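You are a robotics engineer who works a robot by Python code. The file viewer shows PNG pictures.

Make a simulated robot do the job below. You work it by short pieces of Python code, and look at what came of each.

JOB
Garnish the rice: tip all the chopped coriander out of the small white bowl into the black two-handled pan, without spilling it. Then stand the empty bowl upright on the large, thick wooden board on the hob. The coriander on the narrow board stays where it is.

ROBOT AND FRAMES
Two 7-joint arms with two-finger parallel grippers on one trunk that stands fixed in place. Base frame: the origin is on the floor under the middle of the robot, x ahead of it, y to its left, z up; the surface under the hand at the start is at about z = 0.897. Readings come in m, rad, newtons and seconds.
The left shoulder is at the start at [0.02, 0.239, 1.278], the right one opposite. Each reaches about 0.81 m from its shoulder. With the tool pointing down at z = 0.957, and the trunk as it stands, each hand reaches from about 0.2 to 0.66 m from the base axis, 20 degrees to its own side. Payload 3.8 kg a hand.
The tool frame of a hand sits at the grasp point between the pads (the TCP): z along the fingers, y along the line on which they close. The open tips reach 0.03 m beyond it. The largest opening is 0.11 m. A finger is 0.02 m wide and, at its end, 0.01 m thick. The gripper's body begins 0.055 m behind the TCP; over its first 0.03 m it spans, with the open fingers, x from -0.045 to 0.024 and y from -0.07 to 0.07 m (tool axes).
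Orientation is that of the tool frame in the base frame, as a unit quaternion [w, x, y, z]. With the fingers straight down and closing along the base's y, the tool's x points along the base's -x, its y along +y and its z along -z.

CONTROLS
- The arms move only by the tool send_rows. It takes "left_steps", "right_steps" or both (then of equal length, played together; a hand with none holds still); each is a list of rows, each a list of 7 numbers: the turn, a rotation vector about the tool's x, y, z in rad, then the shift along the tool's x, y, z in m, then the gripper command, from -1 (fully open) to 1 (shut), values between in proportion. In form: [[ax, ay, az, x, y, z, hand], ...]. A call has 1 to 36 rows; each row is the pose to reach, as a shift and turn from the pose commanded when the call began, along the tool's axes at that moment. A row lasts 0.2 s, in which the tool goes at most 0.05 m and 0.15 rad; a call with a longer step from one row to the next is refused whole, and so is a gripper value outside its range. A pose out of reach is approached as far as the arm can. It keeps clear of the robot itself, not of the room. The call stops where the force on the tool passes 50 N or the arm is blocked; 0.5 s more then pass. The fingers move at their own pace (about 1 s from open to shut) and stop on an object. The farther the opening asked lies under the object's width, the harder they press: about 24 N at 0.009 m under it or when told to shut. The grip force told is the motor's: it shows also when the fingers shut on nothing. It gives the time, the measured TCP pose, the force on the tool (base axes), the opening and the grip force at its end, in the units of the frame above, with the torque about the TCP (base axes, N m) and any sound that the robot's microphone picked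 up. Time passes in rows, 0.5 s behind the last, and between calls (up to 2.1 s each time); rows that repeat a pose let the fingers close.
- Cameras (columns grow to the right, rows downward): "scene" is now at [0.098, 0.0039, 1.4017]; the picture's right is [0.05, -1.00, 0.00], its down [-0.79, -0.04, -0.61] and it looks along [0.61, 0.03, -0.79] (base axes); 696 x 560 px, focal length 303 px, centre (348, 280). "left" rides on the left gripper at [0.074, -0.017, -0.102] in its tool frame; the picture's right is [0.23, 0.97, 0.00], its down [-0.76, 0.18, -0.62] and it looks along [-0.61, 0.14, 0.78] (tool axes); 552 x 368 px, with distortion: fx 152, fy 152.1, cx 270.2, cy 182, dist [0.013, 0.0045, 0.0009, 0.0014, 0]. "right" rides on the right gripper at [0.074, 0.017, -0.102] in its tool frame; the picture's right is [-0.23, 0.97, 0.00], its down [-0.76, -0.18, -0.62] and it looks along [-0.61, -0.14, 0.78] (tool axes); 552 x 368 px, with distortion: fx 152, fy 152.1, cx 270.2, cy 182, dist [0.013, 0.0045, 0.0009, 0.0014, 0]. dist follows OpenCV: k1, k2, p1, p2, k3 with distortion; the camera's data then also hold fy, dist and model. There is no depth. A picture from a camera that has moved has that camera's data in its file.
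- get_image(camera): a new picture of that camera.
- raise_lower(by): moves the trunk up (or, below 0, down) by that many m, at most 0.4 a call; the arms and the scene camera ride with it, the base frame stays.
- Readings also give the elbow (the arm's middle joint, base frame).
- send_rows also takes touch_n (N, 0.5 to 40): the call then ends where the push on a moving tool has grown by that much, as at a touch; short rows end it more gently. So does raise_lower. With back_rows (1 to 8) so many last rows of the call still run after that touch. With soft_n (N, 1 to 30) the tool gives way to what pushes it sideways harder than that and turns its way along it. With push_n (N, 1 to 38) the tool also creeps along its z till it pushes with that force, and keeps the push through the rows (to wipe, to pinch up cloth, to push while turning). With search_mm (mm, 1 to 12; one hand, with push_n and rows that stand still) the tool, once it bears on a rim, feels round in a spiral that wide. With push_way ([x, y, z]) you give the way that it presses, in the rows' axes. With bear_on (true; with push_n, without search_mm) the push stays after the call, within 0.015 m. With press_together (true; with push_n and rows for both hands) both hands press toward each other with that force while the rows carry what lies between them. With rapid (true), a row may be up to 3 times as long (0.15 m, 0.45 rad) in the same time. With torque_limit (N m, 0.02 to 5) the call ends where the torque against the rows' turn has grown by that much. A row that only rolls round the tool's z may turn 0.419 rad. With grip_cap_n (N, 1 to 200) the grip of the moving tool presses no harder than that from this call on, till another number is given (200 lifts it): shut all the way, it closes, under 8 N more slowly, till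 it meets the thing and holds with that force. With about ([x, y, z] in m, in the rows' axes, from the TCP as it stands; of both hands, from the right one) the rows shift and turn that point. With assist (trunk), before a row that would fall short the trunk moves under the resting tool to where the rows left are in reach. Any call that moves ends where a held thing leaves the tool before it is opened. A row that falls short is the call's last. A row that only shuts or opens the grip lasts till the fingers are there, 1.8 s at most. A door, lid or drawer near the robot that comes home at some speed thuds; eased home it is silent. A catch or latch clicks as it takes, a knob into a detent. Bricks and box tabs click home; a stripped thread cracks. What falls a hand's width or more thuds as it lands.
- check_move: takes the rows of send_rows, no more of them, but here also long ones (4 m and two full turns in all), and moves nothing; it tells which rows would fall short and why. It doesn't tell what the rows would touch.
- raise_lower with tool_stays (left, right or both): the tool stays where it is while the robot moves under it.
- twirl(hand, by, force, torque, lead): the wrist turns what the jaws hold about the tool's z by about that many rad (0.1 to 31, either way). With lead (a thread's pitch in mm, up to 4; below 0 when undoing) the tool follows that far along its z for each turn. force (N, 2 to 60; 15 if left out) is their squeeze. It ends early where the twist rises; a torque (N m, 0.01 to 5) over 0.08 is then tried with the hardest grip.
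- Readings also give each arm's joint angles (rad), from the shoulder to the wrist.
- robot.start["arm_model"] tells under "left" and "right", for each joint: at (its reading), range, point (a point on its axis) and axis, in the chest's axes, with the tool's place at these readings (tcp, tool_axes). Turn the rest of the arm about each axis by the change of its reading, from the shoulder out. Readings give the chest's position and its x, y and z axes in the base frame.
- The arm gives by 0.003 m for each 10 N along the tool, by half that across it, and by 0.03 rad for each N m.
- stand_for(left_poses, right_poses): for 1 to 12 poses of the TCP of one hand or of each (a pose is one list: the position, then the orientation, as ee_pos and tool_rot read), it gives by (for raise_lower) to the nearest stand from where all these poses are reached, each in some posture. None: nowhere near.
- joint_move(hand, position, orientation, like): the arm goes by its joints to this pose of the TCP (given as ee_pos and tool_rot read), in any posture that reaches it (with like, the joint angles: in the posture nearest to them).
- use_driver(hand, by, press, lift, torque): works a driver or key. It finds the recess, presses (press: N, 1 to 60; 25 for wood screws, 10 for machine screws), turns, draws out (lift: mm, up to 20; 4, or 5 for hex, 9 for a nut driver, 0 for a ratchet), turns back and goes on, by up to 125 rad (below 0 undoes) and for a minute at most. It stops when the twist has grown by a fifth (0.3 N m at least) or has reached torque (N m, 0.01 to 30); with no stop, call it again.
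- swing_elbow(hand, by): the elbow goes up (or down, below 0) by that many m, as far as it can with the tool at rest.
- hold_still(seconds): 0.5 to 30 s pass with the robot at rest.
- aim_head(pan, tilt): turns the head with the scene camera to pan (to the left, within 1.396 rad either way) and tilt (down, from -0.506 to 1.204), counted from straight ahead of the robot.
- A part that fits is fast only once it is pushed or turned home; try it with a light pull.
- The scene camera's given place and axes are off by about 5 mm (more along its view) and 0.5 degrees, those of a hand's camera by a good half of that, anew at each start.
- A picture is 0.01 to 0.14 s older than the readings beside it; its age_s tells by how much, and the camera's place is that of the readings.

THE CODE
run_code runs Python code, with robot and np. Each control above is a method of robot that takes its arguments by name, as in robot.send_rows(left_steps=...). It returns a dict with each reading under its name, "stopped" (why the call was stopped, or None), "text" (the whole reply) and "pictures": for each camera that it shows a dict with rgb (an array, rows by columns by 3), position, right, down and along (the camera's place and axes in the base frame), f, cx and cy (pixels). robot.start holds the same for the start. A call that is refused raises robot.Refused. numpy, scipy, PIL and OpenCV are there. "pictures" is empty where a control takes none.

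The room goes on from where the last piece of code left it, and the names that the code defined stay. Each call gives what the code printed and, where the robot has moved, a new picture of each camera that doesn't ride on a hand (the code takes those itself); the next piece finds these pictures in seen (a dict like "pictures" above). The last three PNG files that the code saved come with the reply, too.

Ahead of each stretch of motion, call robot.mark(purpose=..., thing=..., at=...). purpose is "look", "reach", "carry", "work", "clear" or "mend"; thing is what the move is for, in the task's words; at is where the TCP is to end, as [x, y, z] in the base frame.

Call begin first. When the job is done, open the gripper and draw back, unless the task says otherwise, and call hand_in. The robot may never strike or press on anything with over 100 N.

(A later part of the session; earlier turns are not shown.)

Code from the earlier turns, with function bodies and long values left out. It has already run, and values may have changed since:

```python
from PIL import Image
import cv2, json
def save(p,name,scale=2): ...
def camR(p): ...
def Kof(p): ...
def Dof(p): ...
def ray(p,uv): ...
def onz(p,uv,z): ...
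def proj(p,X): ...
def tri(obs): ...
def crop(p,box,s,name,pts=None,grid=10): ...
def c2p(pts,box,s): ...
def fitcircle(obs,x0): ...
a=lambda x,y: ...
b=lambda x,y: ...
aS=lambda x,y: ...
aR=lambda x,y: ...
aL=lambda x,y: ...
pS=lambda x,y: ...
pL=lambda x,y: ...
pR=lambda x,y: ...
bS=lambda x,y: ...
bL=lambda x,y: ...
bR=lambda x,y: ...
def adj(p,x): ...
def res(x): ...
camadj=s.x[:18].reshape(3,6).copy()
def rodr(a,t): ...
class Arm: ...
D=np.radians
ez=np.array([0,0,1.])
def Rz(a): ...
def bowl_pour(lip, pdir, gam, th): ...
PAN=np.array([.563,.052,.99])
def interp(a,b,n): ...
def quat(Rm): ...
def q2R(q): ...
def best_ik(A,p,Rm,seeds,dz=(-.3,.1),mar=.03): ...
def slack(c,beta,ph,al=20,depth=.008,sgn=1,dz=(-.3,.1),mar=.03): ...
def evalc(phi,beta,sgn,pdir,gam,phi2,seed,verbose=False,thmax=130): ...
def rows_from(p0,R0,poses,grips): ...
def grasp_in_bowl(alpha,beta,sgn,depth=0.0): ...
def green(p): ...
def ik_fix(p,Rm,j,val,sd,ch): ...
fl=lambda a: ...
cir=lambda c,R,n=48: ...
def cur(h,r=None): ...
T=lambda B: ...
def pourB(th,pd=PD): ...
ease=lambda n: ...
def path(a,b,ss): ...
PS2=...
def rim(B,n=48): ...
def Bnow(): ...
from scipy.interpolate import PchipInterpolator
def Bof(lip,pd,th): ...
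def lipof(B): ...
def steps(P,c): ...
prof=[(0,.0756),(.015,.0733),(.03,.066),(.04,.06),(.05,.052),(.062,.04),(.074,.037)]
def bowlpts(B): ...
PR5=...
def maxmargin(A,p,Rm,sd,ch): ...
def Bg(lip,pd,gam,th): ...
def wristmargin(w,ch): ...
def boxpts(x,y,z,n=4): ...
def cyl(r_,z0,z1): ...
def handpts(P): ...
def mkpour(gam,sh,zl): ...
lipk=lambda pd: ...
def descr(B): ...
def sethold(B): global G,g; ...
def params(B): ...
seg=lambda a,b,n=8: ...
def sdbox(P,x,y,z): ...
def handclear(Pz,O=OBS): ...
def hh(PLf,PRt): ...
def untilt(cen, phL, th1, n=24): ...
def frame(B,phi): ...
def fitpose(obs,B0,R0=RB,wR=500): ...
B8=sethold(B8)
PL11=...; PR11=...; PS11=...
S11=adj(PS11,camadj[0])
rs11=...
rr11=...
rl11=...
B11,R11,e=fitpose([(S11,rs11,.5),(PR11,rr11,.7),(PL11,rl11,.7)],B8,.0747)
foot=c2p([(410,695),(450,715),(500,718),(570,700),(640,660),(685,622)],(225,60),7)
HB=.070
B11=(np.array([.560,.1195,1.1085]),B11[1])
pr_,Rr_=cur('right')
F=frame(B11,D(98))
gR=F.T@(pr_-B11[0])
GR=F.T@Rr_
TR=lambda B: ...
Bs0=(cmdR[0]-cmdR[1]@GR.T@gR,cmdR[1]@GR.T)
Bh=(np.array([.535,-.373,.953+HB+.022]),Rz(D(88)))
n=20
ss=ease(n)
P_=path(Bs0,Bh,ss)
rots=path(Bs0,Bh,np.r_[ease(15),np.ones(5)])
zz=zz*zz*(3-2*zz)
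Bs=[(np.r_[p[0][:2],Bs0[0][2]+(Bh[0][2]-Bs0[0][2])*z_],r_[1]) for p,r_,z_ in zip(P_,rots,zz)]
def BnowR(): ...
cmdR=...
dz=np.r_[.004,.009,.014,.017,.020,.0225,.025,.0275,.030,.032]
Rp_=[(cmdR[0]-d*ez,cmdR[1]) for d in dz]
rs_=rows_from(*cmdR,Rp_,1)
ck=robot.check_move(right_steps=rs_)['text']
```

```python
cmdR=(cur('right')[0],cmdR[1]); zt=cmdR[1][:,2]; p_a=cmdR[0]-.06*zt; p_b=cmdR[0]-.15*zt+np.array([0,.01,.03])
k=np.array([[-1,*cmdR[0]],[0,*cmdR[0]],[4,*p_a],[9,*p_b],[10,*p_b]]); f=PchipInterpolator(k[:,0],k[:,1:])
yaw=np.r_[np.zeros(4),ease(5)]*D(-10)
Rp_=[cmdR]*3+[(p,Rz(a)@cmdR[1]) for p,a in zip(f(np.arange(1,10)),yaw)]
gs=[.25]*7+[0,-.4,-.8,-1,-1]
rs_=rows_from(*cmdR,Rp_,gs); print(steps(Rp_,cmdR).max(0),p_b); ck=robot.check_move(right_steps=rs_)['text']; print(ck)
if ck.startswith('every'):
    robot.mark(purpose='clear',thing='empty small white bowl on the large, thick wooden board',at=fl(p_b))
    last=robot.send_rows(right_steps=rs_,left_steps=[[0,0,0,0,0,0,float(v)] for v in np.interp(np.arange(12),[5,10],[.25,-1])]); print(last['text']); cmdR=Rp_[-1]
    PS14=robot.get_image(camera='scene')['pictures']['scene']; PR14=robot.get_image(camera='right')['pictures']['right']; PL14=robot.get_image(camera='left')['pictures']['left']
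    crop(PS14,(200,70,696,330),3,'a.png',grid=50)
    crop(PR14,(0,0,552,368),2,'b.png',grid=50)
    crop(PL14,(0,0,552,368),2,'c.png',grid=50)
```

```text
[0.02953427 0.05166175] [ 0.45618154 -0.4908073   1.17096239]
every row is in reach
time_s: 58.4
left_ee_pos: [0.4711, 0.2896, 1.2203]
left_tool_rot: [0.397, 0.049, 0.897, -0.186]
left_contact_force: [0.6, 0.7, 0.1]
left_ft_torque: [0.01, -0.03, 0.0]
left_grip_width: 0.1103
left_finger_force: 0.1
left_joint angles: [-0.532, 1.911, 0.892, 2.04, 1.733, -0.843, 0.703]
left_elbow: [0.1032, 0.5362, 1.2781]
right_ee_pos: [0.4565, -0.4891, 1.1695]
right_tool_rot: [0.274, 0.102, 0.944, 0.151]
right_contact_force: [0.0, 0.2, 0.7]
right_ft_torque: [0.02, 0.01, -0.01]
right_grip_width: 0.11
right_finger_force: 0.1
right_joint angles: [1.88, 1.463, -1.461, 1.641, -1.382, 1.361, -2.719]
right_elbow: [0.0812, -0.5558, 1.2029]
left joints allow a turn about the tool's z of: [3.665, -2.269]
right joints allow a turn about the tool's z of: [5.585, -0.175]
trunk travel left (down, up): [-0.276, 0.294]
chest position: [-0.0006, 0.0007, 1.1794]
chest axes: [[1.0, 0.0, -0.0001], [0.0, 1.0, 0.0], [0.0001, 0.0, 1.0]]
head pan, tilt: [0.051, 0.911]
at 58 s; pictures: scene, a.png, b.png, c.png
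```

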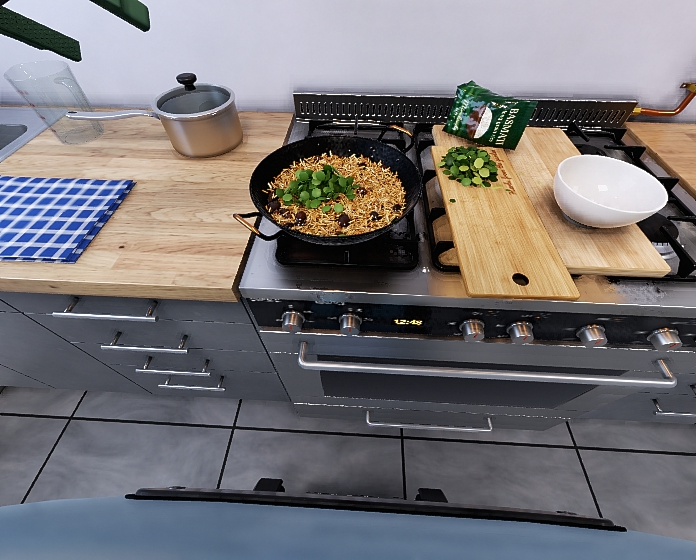

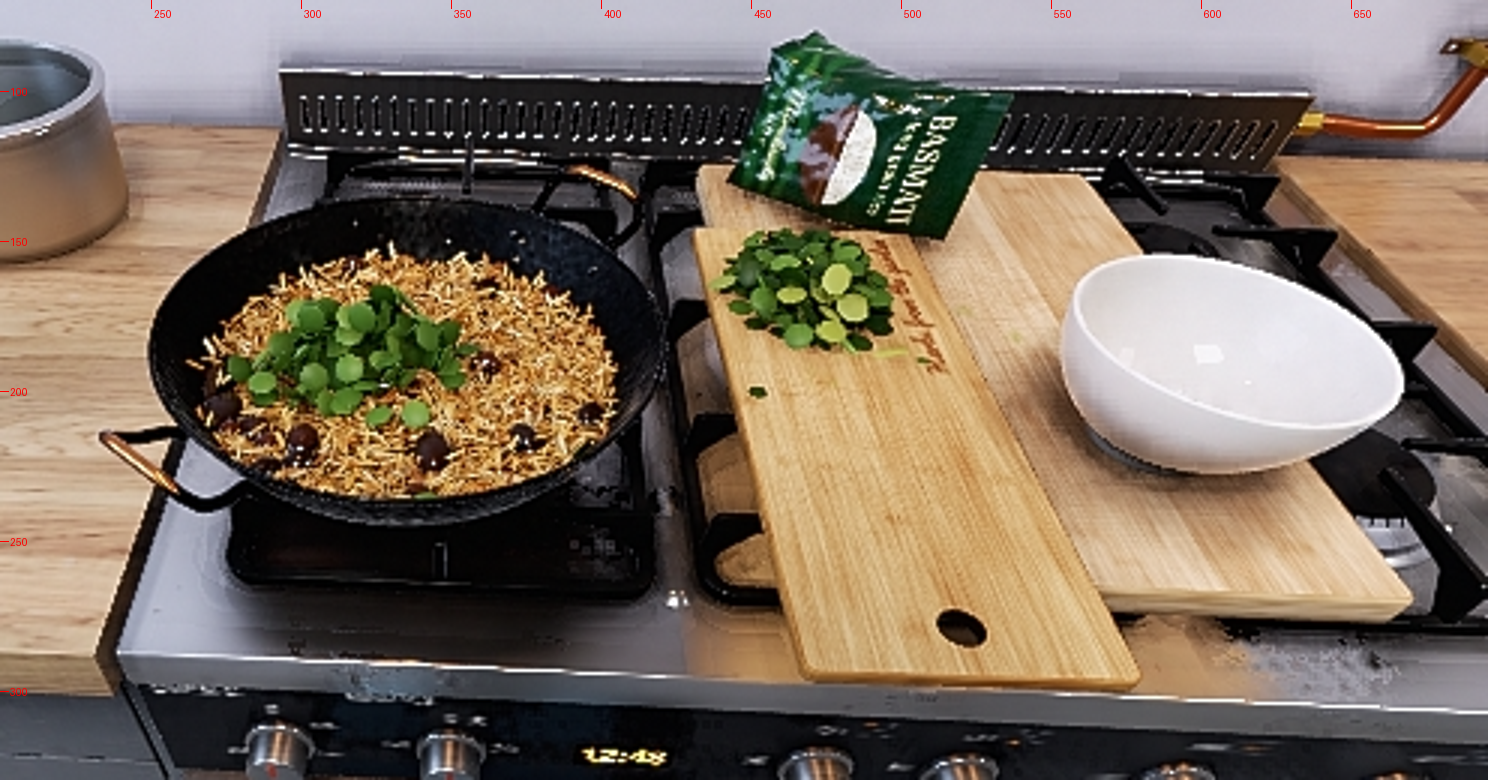

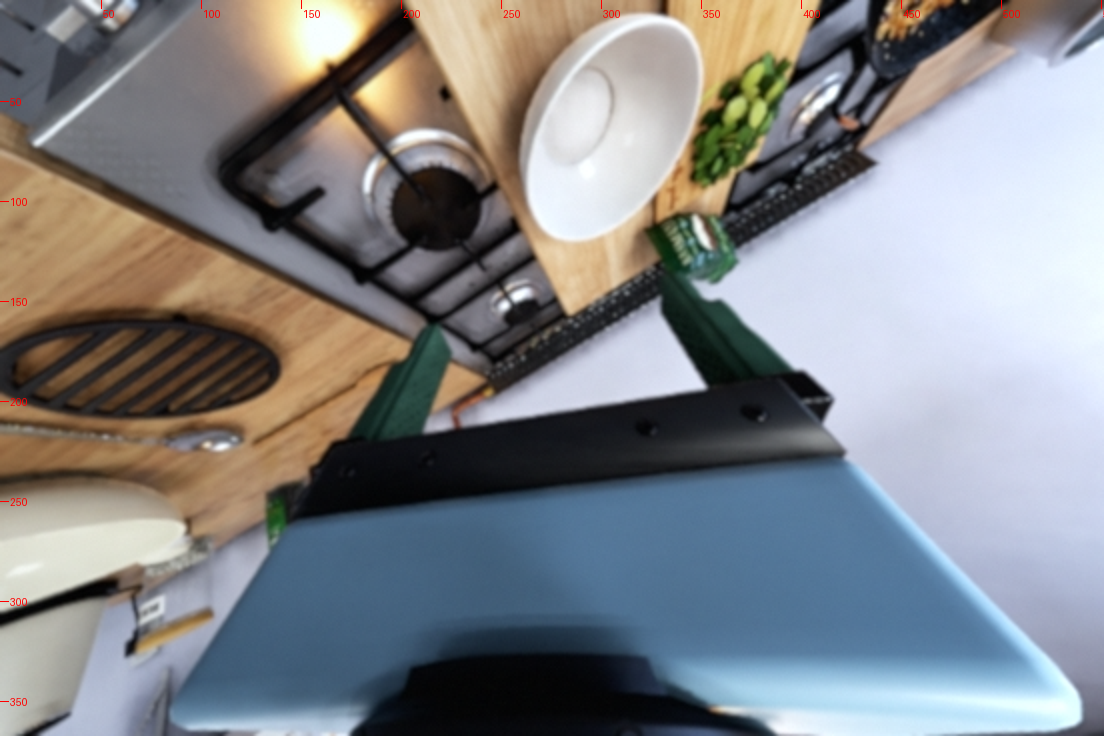

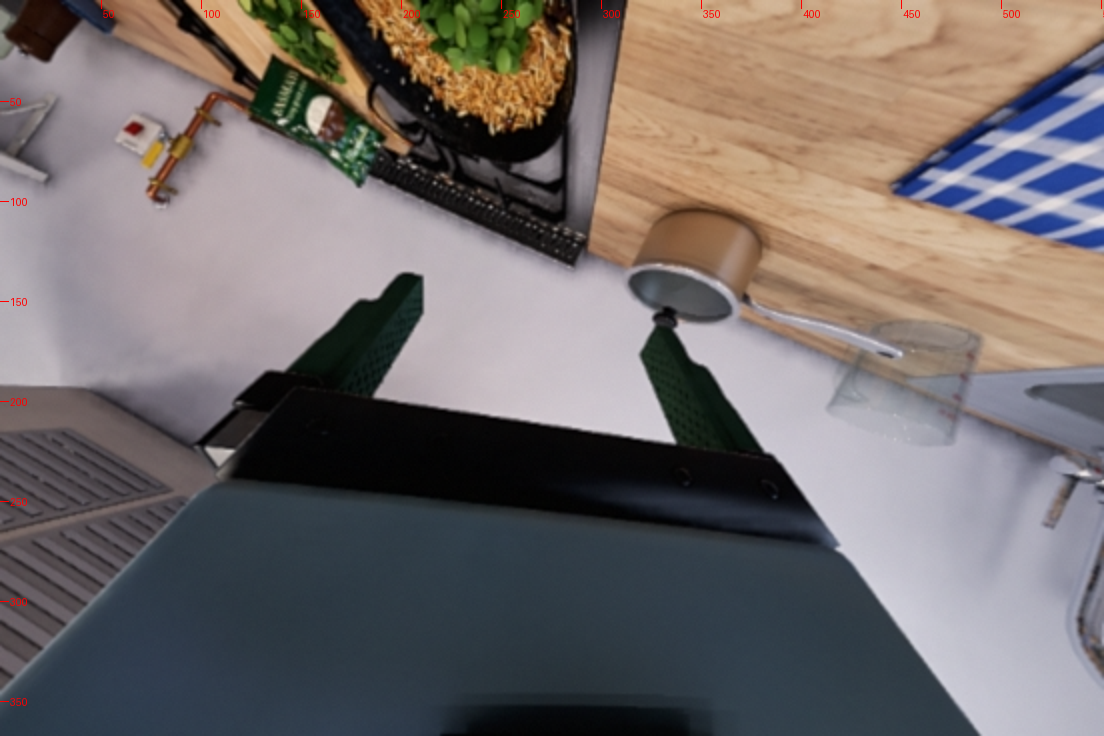

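```python
A_=PS2['rgb'];B_=PS14['rgb']
def gm(a):
    a=a.astype(float); return (a[...,1]>a[...,2]*1.3+6)&(a[...,1]>a[...,0]*1.12+3)
new=gm(B_)&~cv2.dilate(gm(A_).astype(np.uint8),np.ones((5,5),np.uint8)).astype(bool)
n_,lab,st,cen=cv2.connectedComponentsWithStats(new.astype(np.uint8))
for i in range(1,n_):
    if st[i,4]>=3 and cen[i][1]>70: X=onz(adj(PS14,camadj[0]),cen[i],.965); print(st[i],np.round(X,3),'from pan centre',round(float(np.hypot(*(X[:2]-PAN[:2]))),3))
d=np.abs(cv2.GaussianBlur(A_,(5,5),0).astype(int)-cv2.GaussianBlur(B_,(5,5),0).astype(int)).sum(2)
Image.fromarray(np.clip(d*2,0,255).astype(np.uint8)).resize((1044,840)).save('a.png')
```

```text
[ 276  166   78   42 1772] [0.57  0.088 0.965] from pan centre 0.037
[353 185   5   3   9] [0.575 0.018 0.965] from pan centre 0.036
[335 205   7   6  40] [0.513 0.044 0.965] from pan centre 0.05
[322 206   8   5  28] [0.511 0.065 0.965] from pan centre 0.054
[341 236   3   1   3] [0.445 0.033 0.965] from pan centre 0.12
at 58 s; pictures: a.png
```

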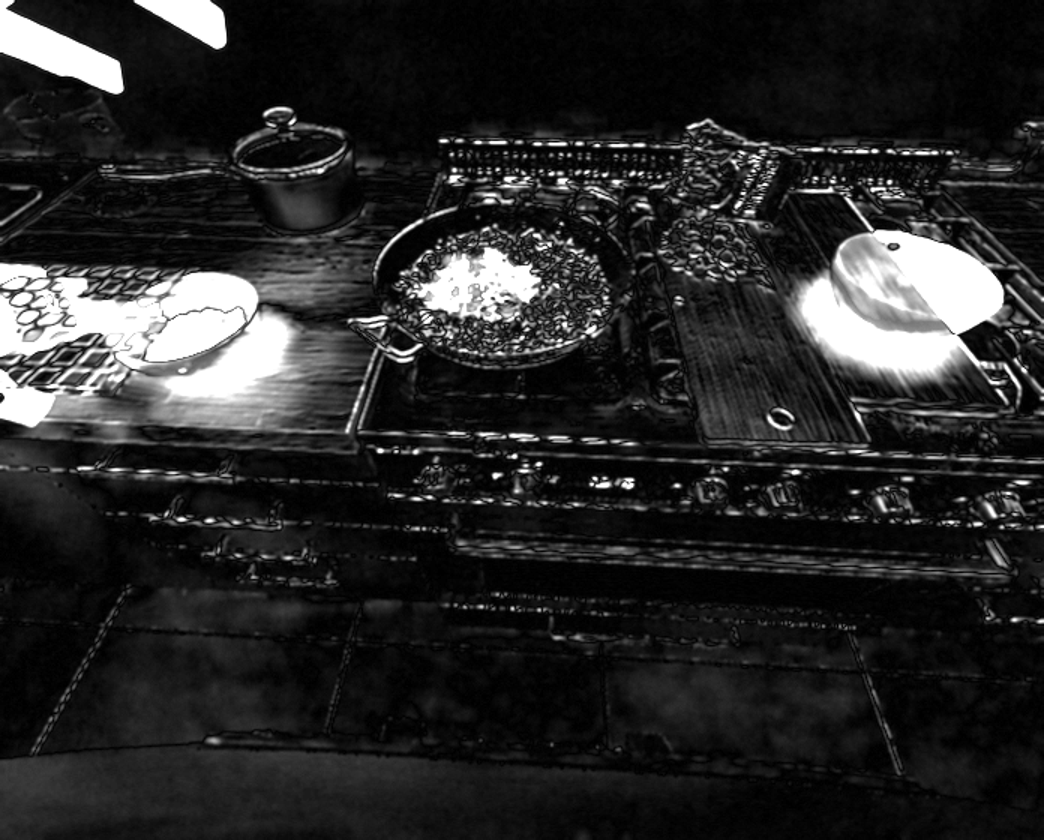

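Request:
hand_in()

```text
Handed in.
```

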